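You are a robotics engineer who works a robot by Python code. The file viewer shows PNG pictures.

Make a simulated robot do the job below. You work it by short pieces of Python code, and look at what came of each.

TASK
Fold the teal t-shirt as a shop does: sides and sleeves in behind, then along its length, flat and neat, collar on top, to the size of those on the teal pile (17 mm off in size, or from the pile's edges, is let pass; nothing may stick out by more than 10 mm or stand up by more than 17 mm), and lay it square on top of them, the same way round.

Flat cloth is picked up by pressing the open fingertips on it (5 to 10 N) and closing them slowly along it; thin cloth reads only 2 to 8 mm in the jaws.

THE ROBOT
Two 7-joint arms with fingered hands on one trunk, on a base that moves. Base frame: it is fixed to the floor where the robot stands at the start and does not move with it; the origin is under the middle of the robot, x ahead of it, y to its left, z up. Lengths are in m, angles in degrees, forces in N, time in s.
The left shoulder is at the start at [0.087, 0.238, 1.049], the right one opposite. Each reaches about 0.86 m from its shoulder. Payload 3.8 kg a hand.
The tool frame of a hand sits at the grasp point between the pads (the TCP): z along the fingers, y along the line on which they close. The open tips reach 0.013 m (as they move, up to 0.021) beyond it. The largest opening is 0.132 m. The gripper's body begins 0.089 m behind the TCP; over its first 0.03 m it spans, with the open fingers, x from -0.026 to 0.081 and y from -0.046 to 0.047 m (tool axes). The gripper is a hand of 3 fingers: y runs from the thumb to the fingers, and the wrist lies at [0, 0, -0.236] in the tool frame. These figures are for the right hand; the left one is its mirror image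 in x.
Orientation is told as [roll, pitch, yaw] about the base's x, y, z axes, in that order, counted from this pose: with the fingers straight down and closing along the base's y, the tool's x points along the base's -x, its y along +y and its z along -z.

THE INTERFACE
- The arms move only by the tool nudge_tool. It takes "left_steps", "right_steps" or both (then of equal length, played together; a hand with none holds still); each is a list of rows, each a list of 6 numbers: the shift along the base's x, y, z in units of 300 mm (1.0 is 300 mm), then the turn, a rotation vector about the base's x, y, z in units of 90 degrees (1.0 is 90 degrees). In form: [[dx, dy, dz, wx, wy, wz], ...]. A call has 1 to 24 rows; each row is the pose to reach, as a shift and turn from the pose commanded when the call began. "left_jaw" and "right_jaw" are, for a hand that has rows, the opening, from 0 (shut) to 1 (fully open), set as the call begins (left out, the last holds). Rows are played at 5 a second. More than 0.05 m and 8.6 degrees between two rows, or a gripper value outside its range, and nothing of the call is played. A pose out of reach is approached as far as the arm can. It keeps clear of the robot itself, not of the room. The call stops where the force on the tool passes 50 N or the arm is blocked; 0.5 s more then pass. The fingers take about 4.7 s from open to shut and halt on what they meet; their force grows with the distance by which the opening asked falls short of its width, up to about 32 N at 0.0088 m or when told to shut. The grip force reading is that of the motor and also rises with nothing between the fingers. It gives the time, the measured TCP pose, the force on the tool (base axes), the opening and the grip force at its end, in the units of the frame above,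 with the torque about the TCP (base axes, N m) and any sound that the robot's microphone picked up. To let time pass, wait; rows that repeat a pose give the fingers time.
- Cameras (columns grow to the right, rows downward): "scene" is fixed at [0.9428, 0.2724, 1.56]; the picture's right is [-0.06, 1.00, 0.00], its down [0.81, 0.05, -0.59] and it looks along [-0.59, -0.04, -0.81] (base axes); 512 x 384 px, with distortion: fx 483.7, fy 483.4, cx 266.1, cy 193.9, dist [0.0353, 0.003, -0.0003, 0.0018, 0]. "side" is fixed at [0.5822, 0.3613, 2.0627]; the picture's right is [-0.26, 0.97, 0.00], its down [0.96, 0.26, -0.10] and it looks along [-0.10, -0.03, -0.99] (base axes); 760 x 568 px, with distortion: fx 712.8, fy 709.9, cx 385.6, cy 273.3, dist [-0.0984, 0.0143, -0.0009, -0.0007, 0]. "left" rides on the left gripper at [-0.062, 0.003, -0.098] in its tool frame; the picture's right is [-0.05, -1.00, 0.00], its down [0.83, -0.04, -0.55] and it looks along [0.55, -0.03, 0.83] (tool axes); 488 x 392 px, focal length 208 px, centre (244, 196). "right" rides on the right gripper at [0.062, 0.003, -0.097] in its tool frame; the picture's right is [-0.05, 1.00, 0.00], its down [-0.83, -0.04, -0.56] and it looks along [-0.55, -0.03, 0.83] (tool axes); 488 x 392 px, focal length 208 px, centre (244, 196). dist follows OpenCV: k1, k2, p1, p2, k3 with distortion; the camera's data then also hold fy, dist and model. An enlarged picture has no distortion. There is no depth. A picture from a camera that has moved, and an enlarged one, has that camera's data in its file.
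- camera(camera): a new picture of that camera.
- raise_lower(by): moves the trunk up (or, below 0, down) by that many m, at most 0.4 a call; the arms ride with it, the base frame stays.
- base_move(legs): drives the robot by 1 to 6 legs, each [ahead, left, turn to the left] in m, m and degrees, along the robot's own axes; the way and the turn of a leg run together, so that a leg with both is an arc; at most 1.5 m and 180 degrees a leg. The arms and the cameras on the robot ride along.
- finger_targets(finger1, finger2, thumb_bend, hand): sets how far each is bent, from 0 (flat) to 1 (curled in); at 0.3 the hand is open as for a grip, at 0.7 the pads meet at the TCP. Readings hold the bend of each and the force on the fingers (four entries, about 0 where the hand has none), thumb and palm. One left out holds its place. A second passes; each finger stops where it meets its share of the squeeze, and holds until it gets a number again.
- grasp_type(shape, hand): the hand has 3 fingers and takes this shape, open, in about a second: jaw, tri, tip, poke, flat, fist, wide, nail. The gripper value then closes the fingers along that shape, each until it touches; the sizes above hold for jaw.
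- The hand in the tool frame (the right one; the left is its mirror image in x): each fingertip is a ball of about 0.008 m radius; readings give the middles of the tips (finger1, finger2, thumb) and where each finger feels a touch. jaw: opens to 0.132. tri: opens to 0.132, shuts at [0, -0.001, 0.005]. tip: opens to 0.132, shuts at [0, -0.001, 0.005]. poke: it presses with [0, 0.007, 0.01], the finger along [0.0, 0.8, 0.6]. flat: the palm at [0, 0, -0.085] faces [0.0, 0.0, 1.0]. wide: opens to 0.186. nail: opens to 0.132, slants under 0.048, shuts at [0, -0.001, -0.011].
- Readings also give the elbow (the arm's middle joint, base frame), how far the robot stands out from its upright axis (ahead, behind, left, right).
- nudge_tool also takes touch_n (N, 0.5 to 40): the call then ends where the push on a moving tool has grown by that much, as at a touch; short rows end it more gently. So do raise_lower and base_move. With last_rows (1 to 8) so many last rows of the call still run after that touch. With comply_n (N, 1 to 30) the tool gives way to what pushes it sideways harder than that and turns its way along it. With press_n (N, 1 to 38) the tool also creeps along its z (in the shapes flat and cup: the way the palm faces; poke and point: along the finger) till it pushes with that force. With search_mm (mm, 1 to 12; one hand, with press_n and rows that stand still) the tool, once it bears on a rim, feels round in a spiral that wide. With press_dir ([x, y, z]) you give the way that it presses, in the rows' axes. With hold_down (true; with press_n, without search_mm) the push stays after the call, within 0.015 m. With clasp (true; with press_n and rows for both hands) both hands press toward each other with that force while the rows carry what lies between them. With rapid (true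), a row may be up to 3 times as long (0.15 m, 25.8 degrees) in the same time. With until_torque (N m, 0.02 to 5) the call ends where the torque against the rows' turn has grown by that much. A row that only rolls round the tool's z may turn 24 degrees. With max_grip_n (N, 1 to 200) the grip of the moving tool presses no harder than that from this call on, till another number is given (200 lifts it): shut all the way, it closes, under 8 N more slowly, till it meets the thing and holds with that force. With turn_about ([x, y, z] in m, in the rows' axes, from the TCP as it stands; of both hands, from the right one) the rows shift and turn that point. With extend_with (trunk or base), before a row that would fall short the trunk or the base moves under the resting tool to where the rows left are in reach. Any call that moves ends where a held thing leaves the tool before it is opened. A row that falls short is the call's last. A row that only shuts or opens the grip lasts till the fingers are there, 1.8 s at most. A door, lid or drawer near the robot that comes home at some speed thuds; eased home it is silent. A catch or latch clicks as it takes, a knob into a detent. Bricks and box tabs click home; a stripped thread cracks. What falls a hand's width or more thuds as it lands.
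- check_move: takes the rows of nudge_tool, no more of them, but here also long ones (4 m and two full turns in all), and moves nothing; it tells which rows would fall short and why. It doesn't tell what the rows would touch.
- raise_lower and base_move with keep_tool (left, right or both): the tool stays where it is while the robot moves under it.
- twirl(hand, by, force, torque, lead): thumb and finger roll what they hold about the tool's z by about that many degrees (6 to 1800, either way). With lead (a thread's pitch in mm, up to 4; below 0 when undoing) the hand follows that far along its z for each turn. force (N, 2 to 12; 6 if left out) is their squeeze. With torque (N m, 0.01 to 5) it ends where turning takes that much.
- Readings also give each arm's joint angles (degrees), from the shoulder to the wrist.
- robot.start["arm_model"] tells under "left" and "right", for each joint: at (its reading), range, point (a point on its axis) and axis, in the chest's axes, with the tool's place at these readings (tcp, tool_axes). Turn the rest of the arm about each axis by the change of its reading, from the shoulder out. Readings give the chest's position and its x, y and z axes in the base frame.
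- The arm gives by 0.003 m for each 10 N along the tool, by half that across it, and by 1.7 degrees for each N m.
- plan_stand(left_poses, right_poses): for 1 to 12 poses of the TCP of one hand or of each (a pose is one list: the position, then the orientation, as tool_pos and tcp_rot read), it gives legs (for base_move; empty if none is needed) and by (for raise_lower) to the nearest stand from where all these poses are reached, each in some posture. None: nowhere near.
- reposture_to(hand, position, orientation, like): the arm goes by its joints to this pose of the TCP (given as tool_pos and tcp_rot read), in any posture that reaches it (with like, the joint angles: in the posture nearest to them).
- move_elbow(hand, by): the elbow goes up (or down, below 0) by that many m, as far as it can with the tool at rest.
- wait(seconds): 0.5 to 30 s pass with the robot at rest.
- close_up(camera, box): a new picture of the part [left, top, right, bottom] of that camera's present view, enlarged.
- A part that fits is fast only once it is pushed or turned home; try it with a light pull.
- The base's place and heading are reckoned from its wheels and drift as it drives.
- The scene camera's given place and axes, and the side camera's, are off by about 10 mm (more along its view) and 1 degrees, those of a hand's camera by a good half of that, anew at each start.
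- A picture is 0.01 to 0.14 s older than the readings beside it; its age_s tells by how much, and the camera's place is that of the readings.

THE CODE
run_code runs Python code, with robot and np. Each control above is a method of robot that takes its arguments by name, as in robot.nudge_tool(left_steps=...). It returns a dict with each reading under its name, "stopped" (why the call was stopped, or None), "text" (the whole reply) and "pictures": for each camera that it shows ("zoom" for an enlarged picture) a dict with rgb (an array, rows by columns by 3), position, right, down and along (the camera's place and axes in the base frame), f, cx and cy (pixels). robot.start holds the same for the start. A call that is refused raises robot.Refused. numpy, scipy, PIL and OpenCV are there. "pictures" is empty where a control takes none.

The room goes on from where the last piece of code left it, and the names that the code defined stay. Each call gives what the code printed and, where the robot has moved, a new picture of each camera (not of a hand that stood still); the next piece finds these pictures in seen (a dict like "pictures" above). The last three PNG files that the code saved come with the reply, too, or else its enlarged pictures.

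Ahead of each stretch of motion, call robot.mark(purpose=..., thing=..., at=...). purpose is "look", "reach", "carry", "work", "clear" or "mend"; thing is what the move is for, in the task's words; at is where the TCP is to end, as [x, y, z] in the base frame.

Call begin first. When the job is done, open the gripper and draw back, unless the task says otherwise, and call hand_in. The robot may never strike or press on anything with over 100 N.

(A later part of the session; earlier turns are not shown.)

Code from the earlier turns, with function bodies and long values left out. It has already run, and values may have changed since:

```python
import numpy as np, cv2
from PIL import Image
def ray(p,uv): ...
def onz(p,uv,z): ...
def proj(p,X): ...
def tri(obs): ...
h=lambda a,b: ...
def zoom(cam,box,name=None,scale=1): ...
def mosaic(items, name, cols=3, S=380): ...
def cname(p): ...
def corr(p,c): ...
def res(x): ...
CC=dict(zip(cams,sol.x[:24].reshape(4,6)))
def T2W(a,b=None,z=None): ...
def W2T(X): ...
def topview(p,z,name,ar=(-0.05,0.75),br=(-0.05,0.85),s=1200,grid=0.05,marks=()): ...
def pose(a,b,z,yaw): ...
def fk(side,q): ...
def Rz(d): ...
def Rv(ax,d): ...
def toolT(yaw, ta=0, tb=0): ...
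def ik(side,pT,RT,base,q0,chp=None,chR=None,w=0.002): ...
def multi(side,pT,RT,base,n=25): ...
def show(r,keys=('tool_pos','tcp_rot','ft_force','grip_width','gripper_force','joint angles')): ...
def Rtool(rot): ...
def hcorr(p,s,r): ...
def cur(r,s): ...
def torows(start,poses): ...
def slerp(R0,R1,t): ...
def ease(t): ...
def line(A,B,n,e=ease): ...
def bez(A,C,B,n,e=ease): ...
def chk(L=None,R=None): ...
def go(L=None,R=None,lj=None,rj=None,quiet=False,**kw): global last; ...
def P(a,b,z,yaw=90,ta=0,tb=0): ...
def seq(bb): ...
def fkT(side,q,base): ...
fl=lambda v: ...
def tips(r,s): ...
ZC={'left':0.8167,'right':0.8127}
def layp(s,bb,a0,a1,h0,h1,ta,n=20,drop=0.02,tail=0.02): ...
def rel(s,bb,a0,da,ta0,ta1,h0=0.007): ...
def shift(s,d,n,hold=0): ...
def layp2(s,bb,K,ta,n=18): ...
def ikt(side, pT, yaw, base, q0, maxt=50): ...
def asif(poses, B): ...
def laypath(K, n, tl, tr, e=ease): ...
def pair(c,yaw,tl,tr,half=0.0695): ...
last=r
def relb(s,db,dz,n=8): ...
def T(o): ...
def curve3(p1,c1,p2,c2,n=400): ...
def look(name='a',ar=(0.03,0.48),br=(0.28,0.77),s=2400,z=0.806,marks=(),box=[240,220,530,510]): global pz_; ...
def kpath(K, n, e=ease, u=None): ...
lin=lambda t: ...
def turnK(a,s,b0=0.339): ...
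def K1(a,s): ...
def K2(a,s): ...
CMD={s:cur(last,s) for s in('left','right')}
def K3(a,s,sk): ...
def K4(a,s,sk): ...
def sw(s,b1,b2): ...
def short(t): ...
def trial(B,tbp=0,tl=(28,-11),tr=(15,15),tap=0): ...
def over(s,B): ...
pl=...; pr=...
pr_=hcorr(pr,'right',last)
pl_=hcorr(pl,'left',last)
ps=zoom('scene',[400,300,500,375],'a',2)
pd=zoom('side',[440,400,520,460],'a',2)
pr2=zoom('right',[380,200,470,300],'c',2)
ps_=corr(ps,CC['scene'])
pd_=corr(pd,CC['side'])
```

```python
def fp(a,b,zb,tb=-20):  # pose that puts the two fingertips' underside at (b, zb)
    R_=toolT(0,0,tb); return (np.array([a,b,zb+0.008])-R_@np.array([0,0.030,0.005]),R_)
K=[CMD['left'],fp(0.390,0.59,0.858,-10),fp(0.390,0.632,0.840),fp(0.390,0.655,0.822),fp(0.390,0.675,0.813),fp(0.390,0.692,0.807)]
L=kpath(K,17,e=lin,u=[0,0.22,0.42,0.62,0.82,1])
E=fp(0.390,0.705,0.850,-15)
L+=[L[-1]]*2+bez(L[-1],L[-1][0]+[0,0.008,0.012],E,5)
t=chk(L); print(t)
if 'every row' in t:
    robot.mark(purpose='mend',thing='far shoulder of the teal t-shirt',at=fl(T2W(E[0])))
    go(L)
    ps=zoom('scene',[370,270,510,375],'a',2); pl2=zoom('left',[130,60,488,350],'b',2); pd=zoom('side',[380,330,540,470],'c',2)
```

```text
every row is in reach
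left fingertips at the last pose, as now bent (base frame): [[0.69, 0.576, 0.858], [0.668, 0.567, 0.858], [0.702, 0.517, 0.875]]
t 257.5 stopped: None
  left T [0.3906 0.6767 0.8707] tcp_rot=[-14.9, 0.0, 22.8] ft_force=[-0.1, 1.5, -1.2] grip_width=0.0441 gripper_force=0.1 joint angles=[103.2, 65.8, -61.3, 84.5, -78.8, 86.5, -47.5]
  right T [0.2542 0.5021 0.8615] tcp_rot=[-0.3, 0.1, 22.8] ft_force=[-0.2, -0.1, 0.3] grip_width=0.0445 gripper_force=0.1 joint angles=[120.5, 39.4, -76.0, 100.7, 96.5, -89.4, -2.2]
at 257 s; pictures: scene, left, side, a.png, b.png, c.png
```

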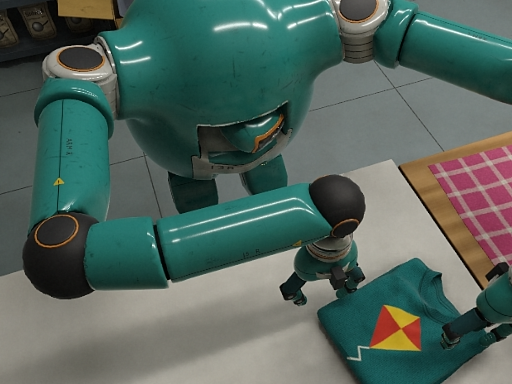

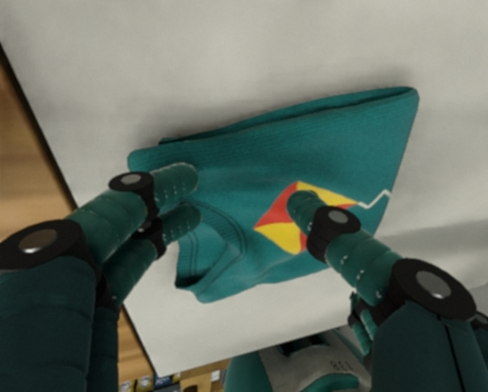

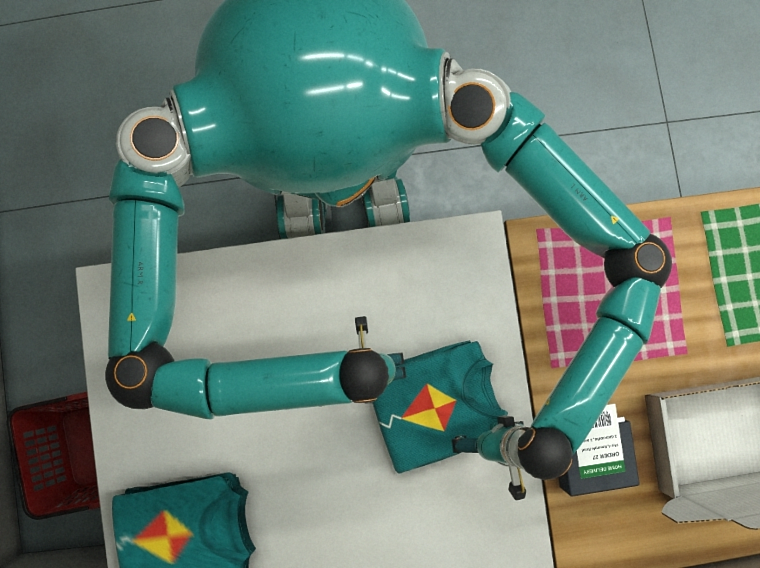

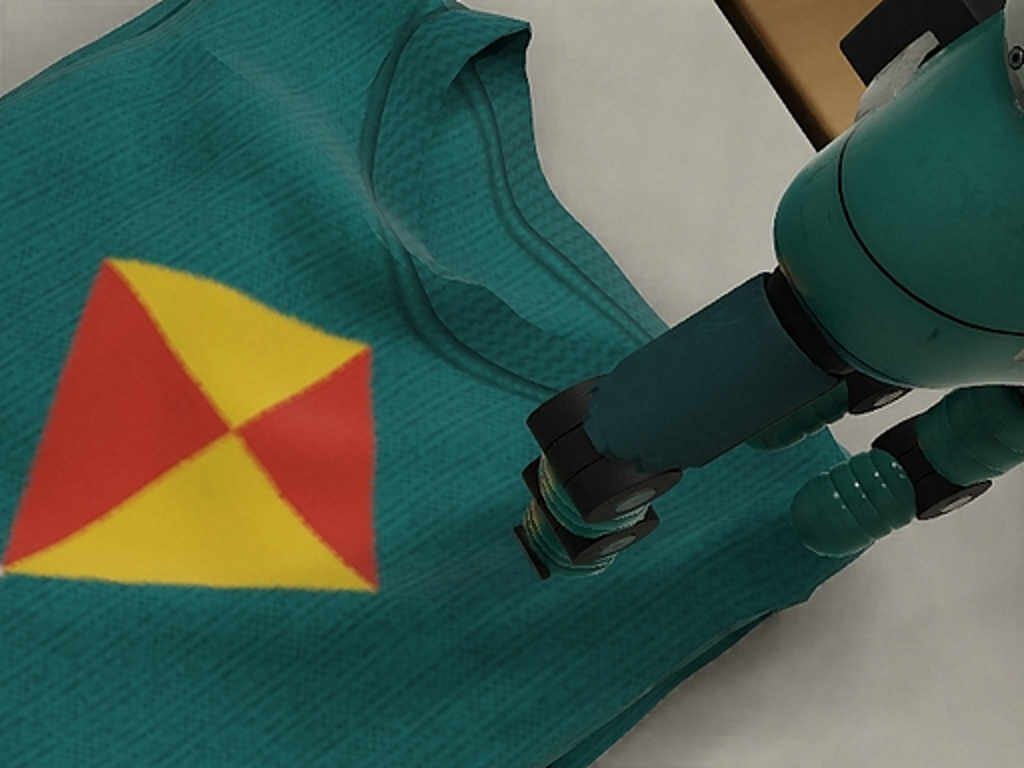

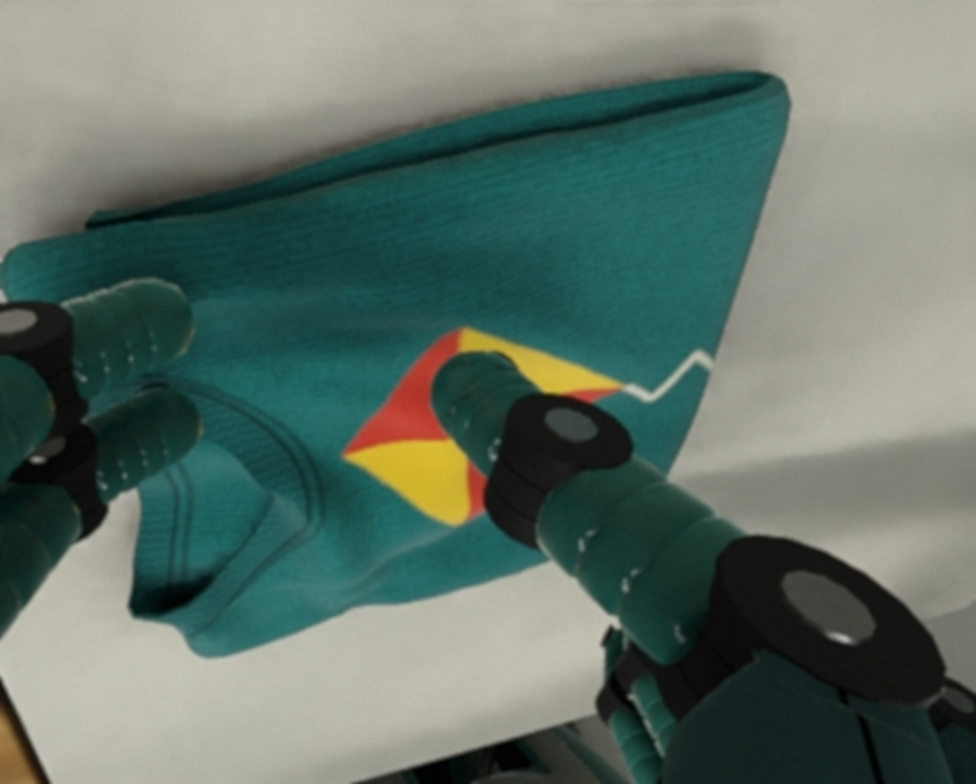

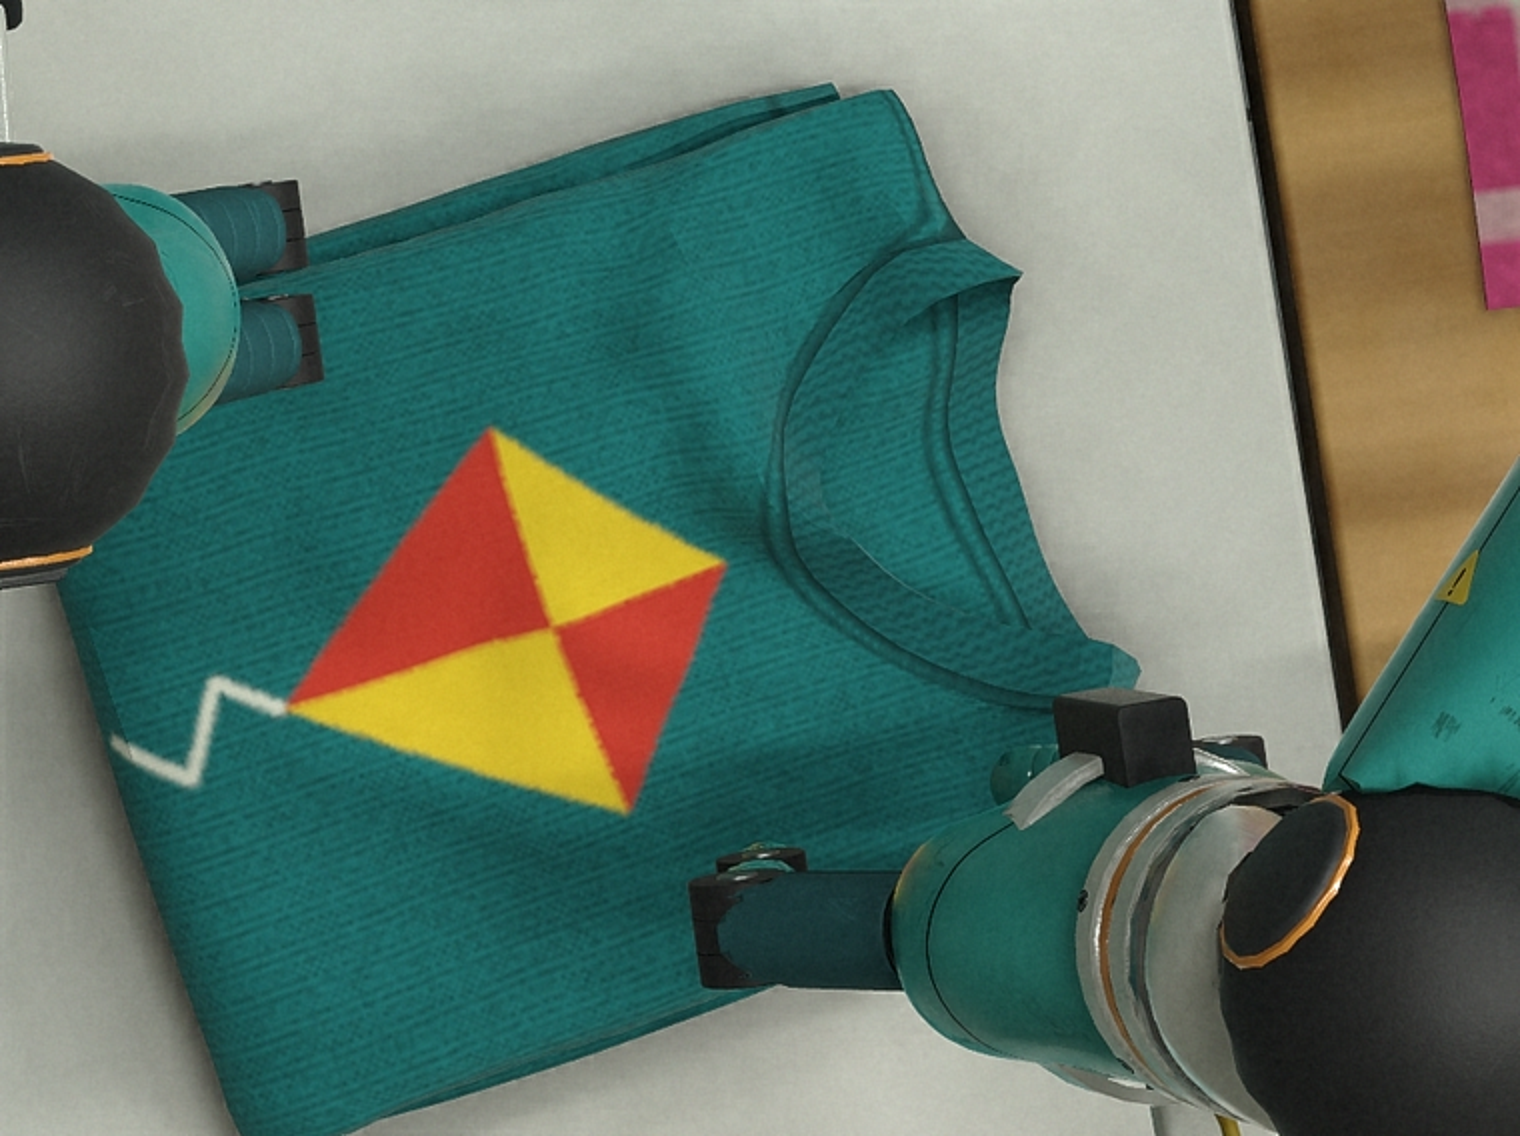

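```python
look('a',ar=(0.17,0.48),br=(0.44,0.78),s=3000,z=0.822,box=[320,300,550,500])
ps_=corr(ps,CC['scene']); pd_=corr(pd,CC['side']); pl2_=hcorr(pl2,'left',last)
for k,(u,v) in {'kite top':((370,348),(725,565)),'kite near':((108,260),(492,428)),'kite far':((377,589),(629,813)),'kite mid':((235,429),(553,628)),'near tip':((528,24),(1021,274)),'neck':((470,62),(905,323))}.items():
    print(k,T([(ps_,h(*u)),(pd_,h(*v))]))
print('near corner',T([(pl2_,h(205,657)),(pd_,h(890,92))]),'near tip',T([(pl2_,h(131,610)),(pd_,h(1021,274))]),'kite top',T([(pl2_,h(344,456)),(pd_,h(725,565))]))
ps2=zoom('scene',[300,230,512,384],'b',2); pl3=zoom('left',[110,120,260,240],'c',2)
```

```text
kite top (array([0.3233, 0.6455, 0.8227]), [0.0001, 0.0001])
kite near (array([0.2873, 0.5996, 0.8282]), [0.0003, 0.0003])
kite far (array([0.3717, 0.6169, 0.8302]), [0.0001, 0.0001])
kite mid (array([0.3311, 0.6065, 0.8292]), [0.0002, 0.0002])
near tip (array([0.2696, 0.7171, 0.8283]), [0.0004, 0.0004])
neck (array([0.2773, 0.6903, 0.8435]), [0.0016, 0.0016])
near corner (array([0.2273, 0.6966, 0.8227]), [0.0007, 0.0007]) near tip (array([0.2701, 0.7193, 0.8247]), [0.0013, 0.0013]) kite top (array([0.3235, 0.6459, 0.8194]), [0.0002, 0.0002])
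at 257 s; pictures: a.png, b.png, c.png
```

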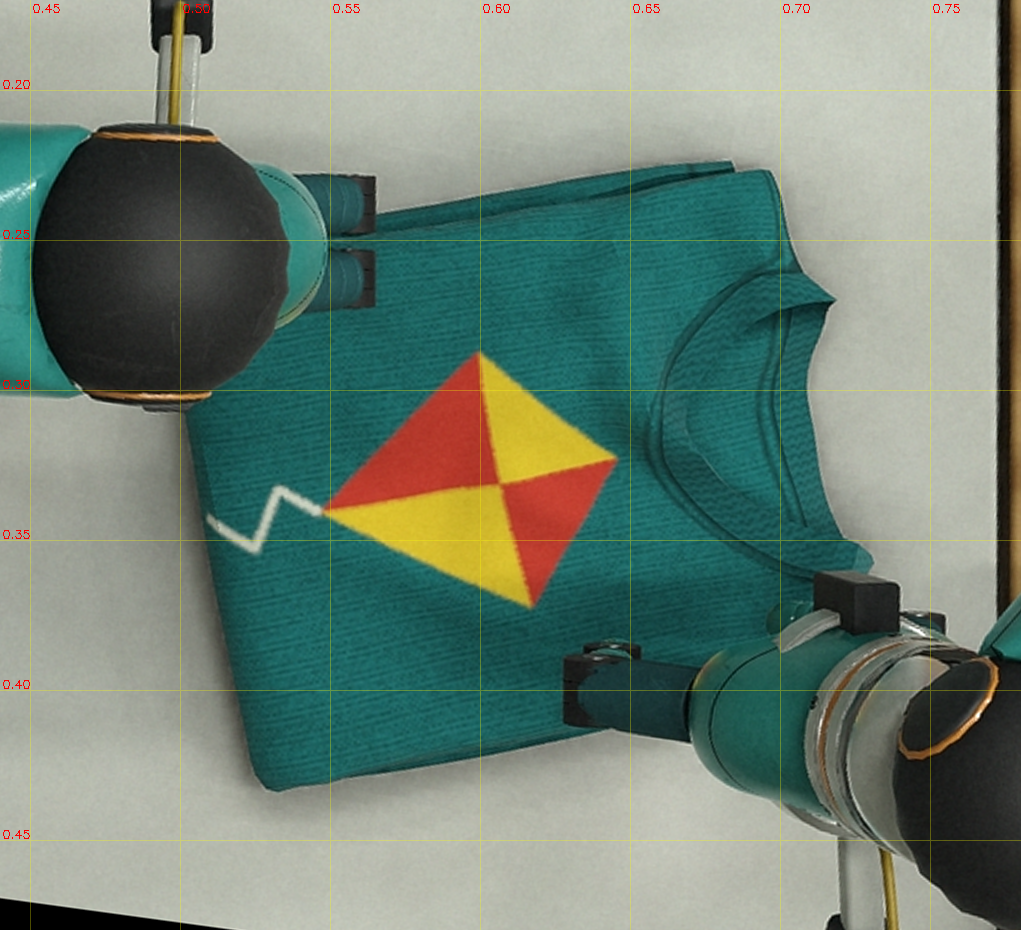

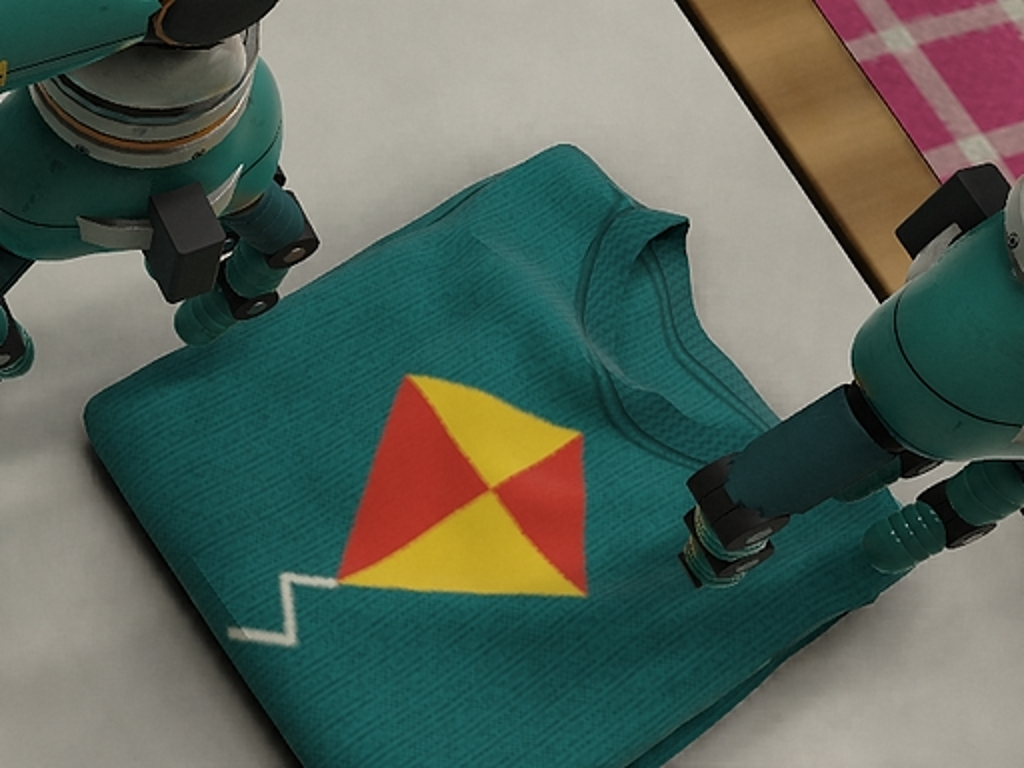

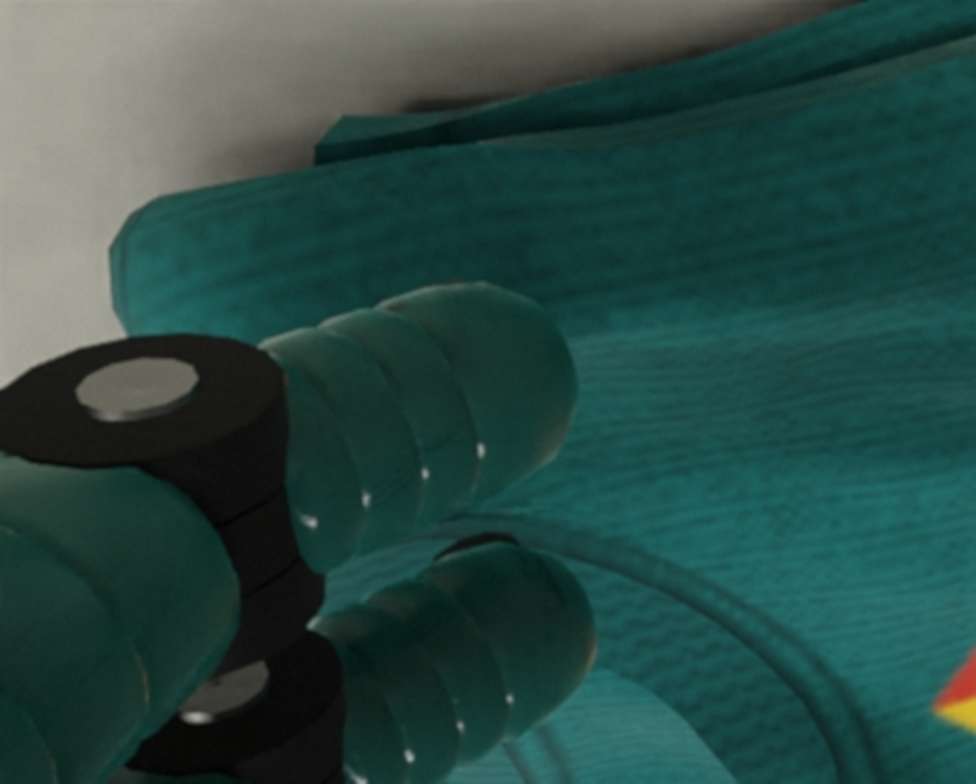

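```python
BL=P(0.415,0.540,0.858,11.3); BR=P(0.278,0.513,0.854,11.3)
L=bez(CMD['left'],[0.405,0.58,0.895],BL,9); R=line(CMD['right'],BR,9)
robot.mark(purpose='reach',thing='fold edge of the teal t-shirt',at=fl(T2W(BR[0])))
go(L,R)
pr=zoom('right',[120,40,488,336],'b',2); pl=zoom('left',[0,40,368,336],'c',2); ps=zoom('scene',[400,270,512,354],'a',2)
```

```text
t 259.8 stopped: None
  left T [0.4155 0.5401 0.8584] tcp_rot=[0.0, 0.3, 34.2] ft_force=[0.2, -0.3, -0.1] grip_width=0.0441 gripper_force=0.1 joint angles=[115.9, 38.0, -71.1, 65.7, -89.5, 94.1, -25.5]
  right T [0.2785 0.5131 0.8545] tcp_rot=[-0.2, 0.1, 34.3] ft_force=[0.0, -0.3, 0.4] grip_width=0.0445 gripper_force=0.1 joint angles=[119.7, 36.6, -76.0, 93.9, 95.0, -89.7, -17.8]
at 260 s; pictures: scene, right, left, side, b.png, c.png, a.png
```

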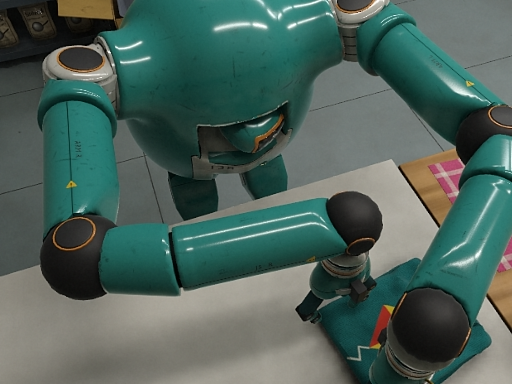

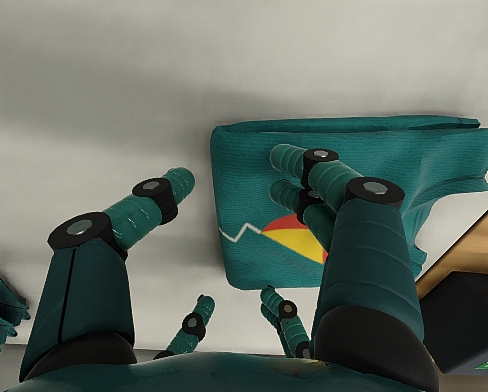

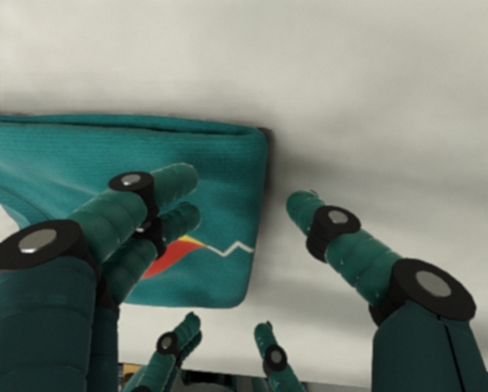

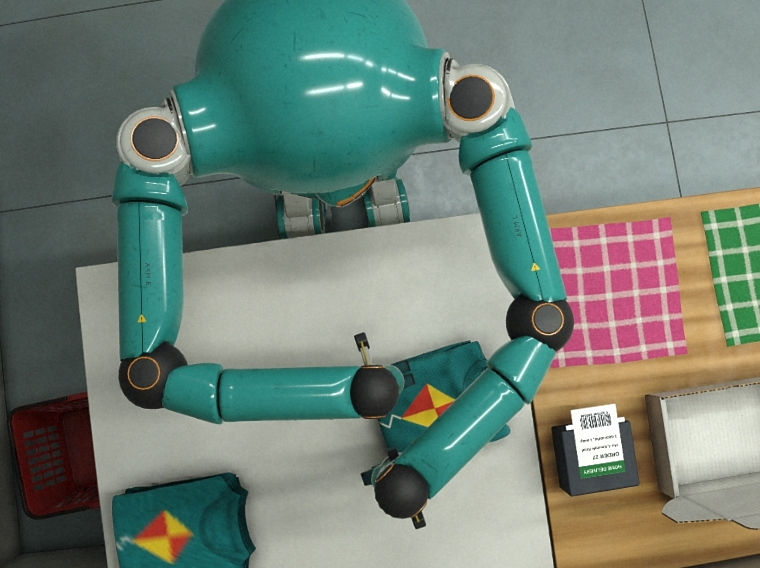

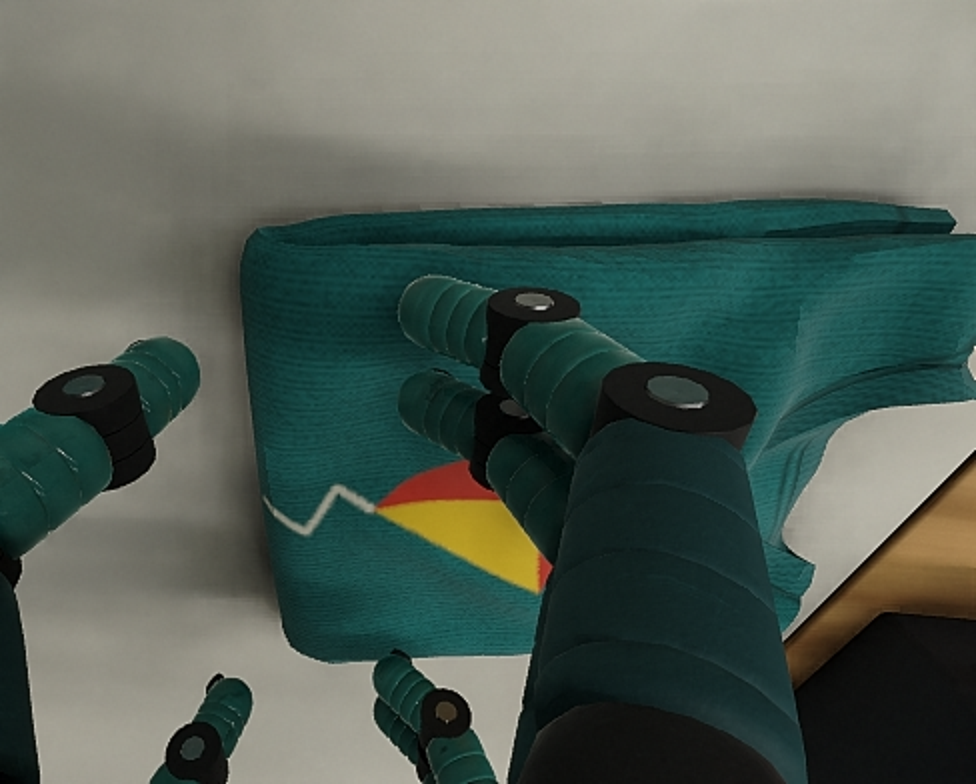

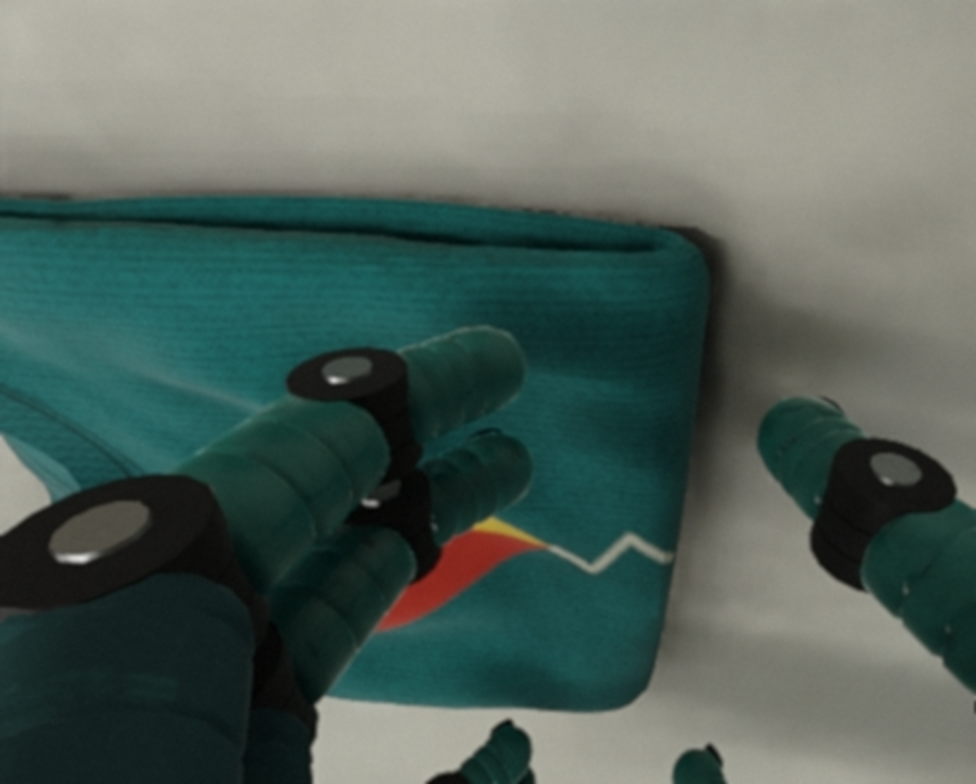

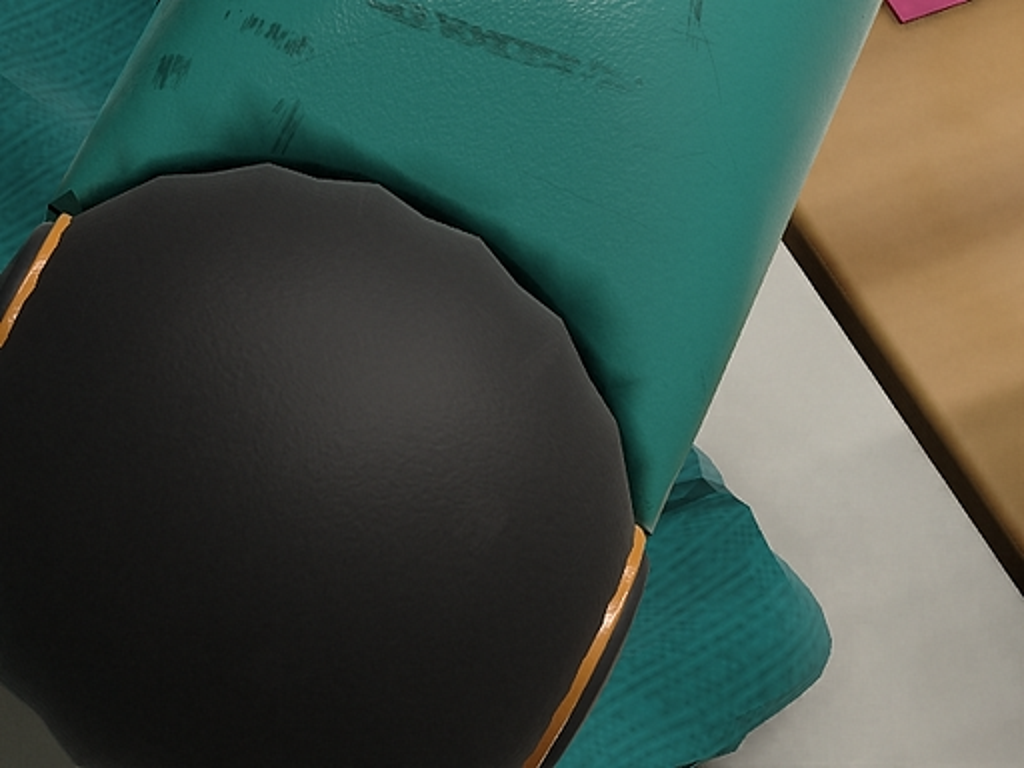

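```python
eb=np.array([-0.196,0.981,0])
BL=P(0.416,0.539,ZC['left']+0.009,11.3); BR=P(0.278,0.511,ZC['right']+0.007,11.3)
robot.mark(purpose='reach',thing='fold edge of the teal t-shirt',at=fl(T2W(BR[0])))
go(line(CMD['left'],BL,4),line(CMD['right'],BR,4),quiet=True)
go([BL]*5,[BR]*5,press_n=6)
pl0=zoom('left',[110,70,400,330]); pr0=zoom('right',[100,70,390,330])
Image.fromarray(np.hstack([pr0['rgb'],pl0['rgb']])).resize((1464,588),Image.BICUBIC).save('c.png')
L=shift('left',0.020*eb,8,3); R=shift('right',0.020*eb,8,3)
go(L,R,lj=0,rj=0,press_n=6)
pl=zoom('left',[110,70,400,330],'a',2); pr=zoom('right',[100,70,390,330],'b',2)
```

```text
t 262.2 stopped: None
  left T [0.416  0.5387 0.821 ] tcp_rot=[0.2, 0.2, 34.3] ft_force=[0.5, -0.1, 6.0] grip_width=0.0437 gripper_force=0.0 joint angles=[112.8, 36.9, -72.4, 65.6, -91.4, 90.8, -25.5]
  right T [0.2777 0.5115 0.817 ] tcp_rot=[0.0, -0.1, 34.3] ft_force=[0.2, -0.6, 4.8] grip_width=0.0452 gripper_force=0.0 joint angles=[116.1, 36.0, -77.7, 94.6, 91.3, -86.8, -17.5]
t 264.9 stopped: None
  left T [0.4121 0.5581 0.8222] tcp_rot=[0.0, 0.1, 34.2] ft_force=[-0.8, 0.1, 6.6] grip_width=0.0008 gripper_force=14.1 joint angles=[111.9, 40.5, -72.0, 69.5, -91.2, 90.8, -25.3]
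  right T [0.2742 0.5319 0.818 ] tcp_rot=[0.0, -0.1, 34.3] ft_force=[-0.3, 0.8, 5.6] grip_width=0.0 gripper_force=14.6 joint angles=[116.8, 32.7, -77.5, 92.1, 91.2, -87.1, -16.6]
at 265 s; pictures: scene, right, left, side, c.png, a.png, b.png
```

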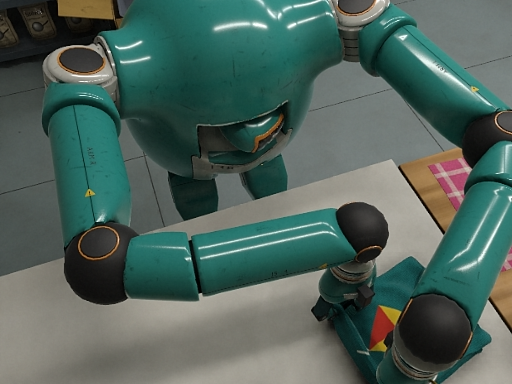

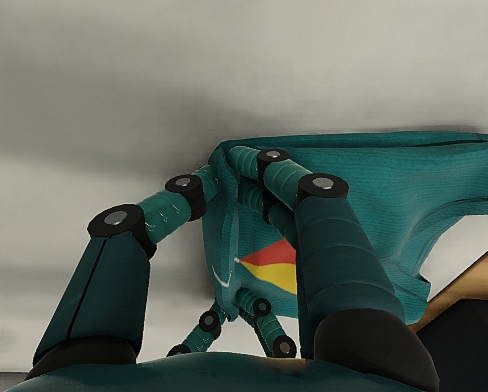

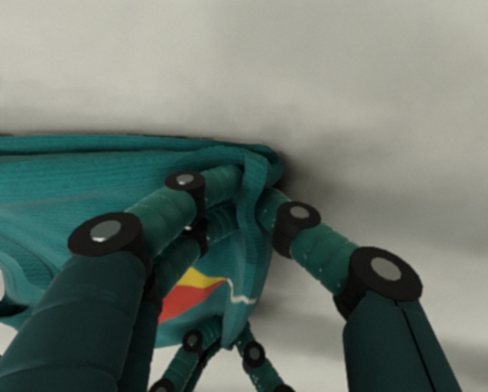

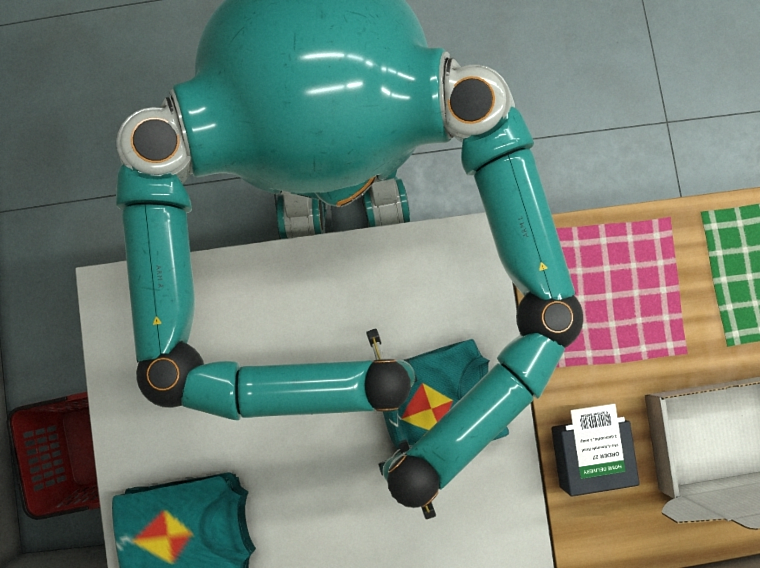

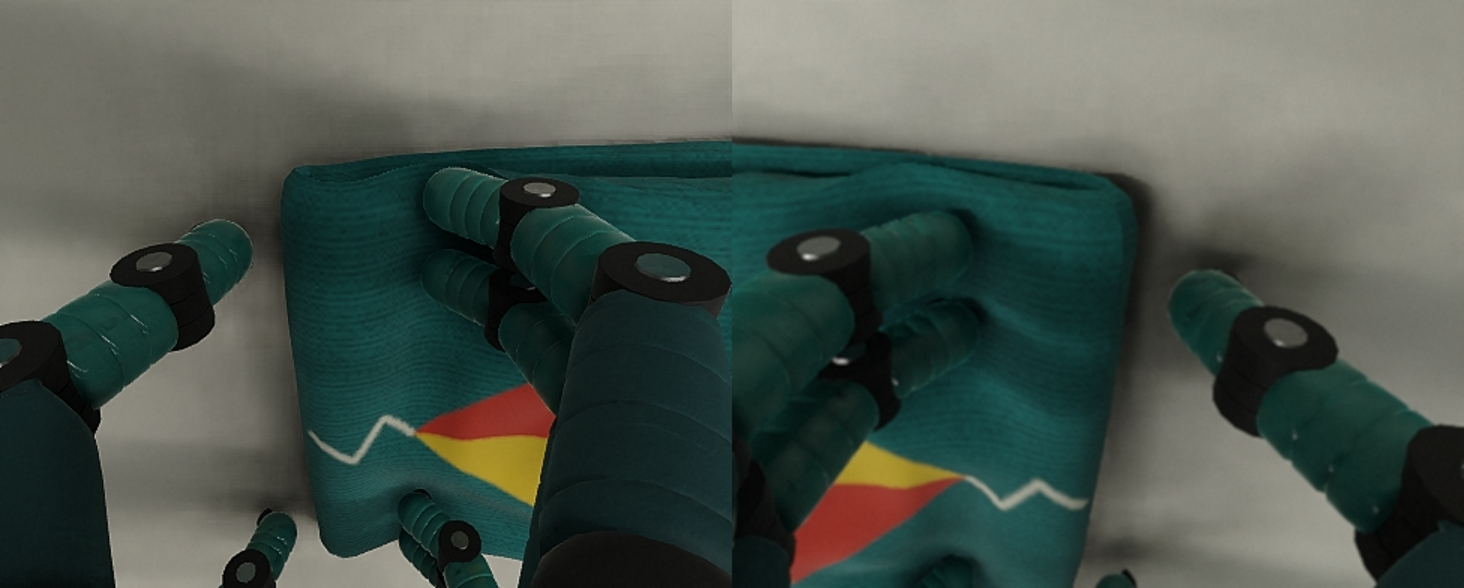

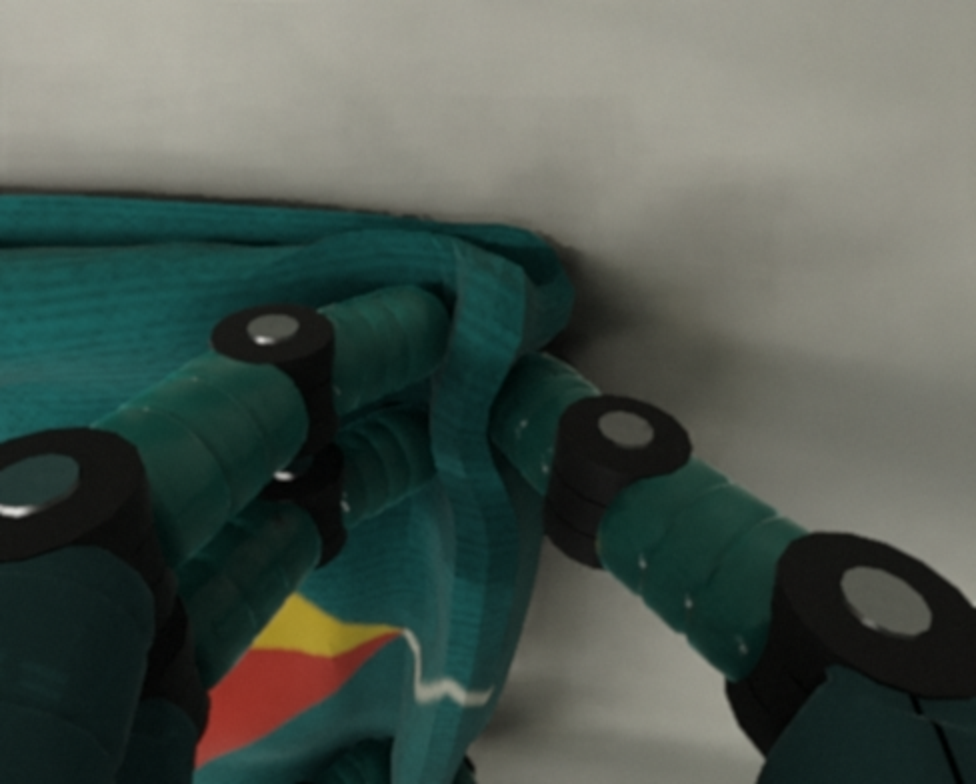

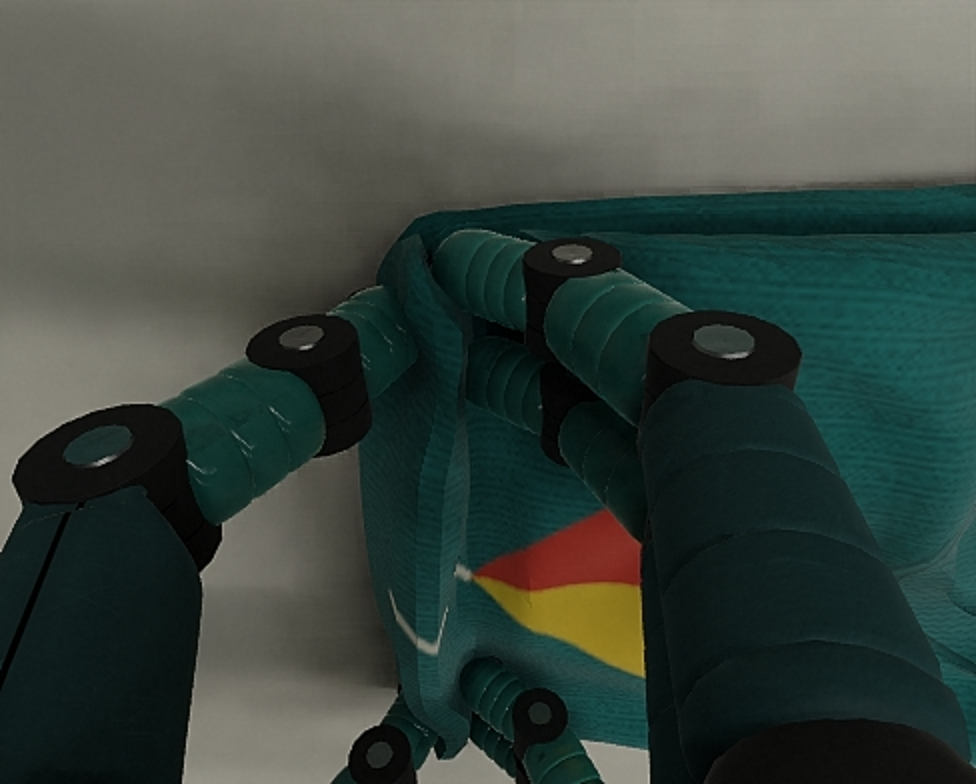

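```python
def pr2_(ca,cb,dz,yaw,tl,tr,half=0.070):
    Rr=Rz(yaw); u=Rr@np.array([half,0,0])
    return (np.array([ca,cb,ZC['left']+dz])+u,Rr@toolT(0,*tl)),(np.array([ca,cb,ZC['right']+dz])-u,Rr@toolT(0,*tr))
print(CMD['left'][0],CMD['right'][0],np.linalg.norm((CMD['left'][0]-CMD['right'][0])[:2]))
KK=[pr2_(0.348,0.536,0.016,12,(1,2),(1,3)),pr2_(0.392,0.478,0.020,17,(14,0),(10,10)),pr2_(0.442,0.408,0.020,14,(27,-5),(20,16))]
L=kpath([CMD['left']]+[k[0] for k in KK],16,u=[0,0.14,0.55,1]); R=kpath([CMD['right']]+[k[1] for k in KK],16,u=[0,0.14,0.55,1])
print(short(chk(L,R)))
for B in[(-0.195,0.40,-3),(-0.193,0.31,-6.5),(-0.19,0.222,-10)]:
    print(B,short(chk(asif([L[-1]],B),asif([R[-1]],B))))
```

```text
[0.4121 0.5581 0.8222] [0.2742 0.5319 0.818 ] 0.140367018918263
ok
(-0.195, 0.4, -3) ok
(-0.193, 0.31, -6.5) ok
(-0.19, 0.222, -10) ok
at 265 s; pictures: scene, side
```

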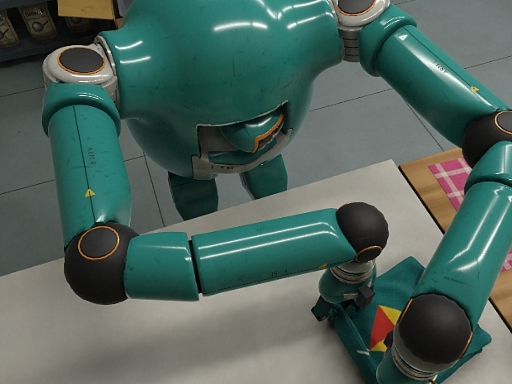

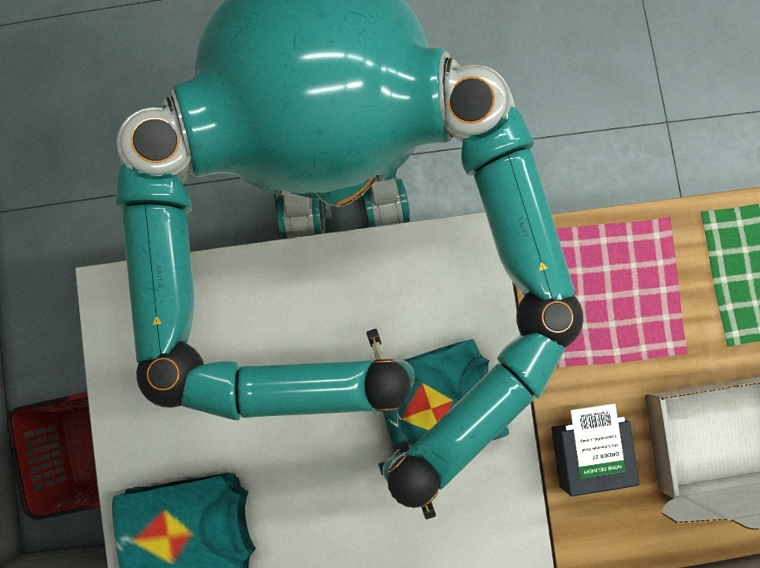

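```python
robot.mark(purpose='carry',thing='folded teal t-shirt',at=fl(T2W(R[-1][0])))
go(L,R)
pl=zoom('left',[30,50,400,350],'a',2); pr=zoom('right',[120,50,488,350],'b',2); look('c',ar=(0.28,0.60),br=(0.30,0.66),s=2800,z=0.82,box=[250,370,500,568])
```

```text
t 268.9 stopped: None
  left T [0.5096 0.4252 0.8339] tcp_rot=[-5.0, -26.9, 36.9] ft_force=[-0.2, -2.0, -0.4] grip_width=0.0011 gripper_force=14.0 joint angles=[119.1, 18.5, -79.1, 49.3, -111.8, 73.4, -16.8]
  right T [0.3743 0.3896 0.8301] tcp_rot=[15.7, -19.8, 37.0] ft_force=[1.3, 0.3, 0.2] grip_width=0.0 gripper_force=13.9 joint angles=[101.5, 64.6, -68.2, 104.8, 84.5, -63.9, -42.5]
at 269 s; pictures: scene, right, left, side, a.png, b.png, c.png
```

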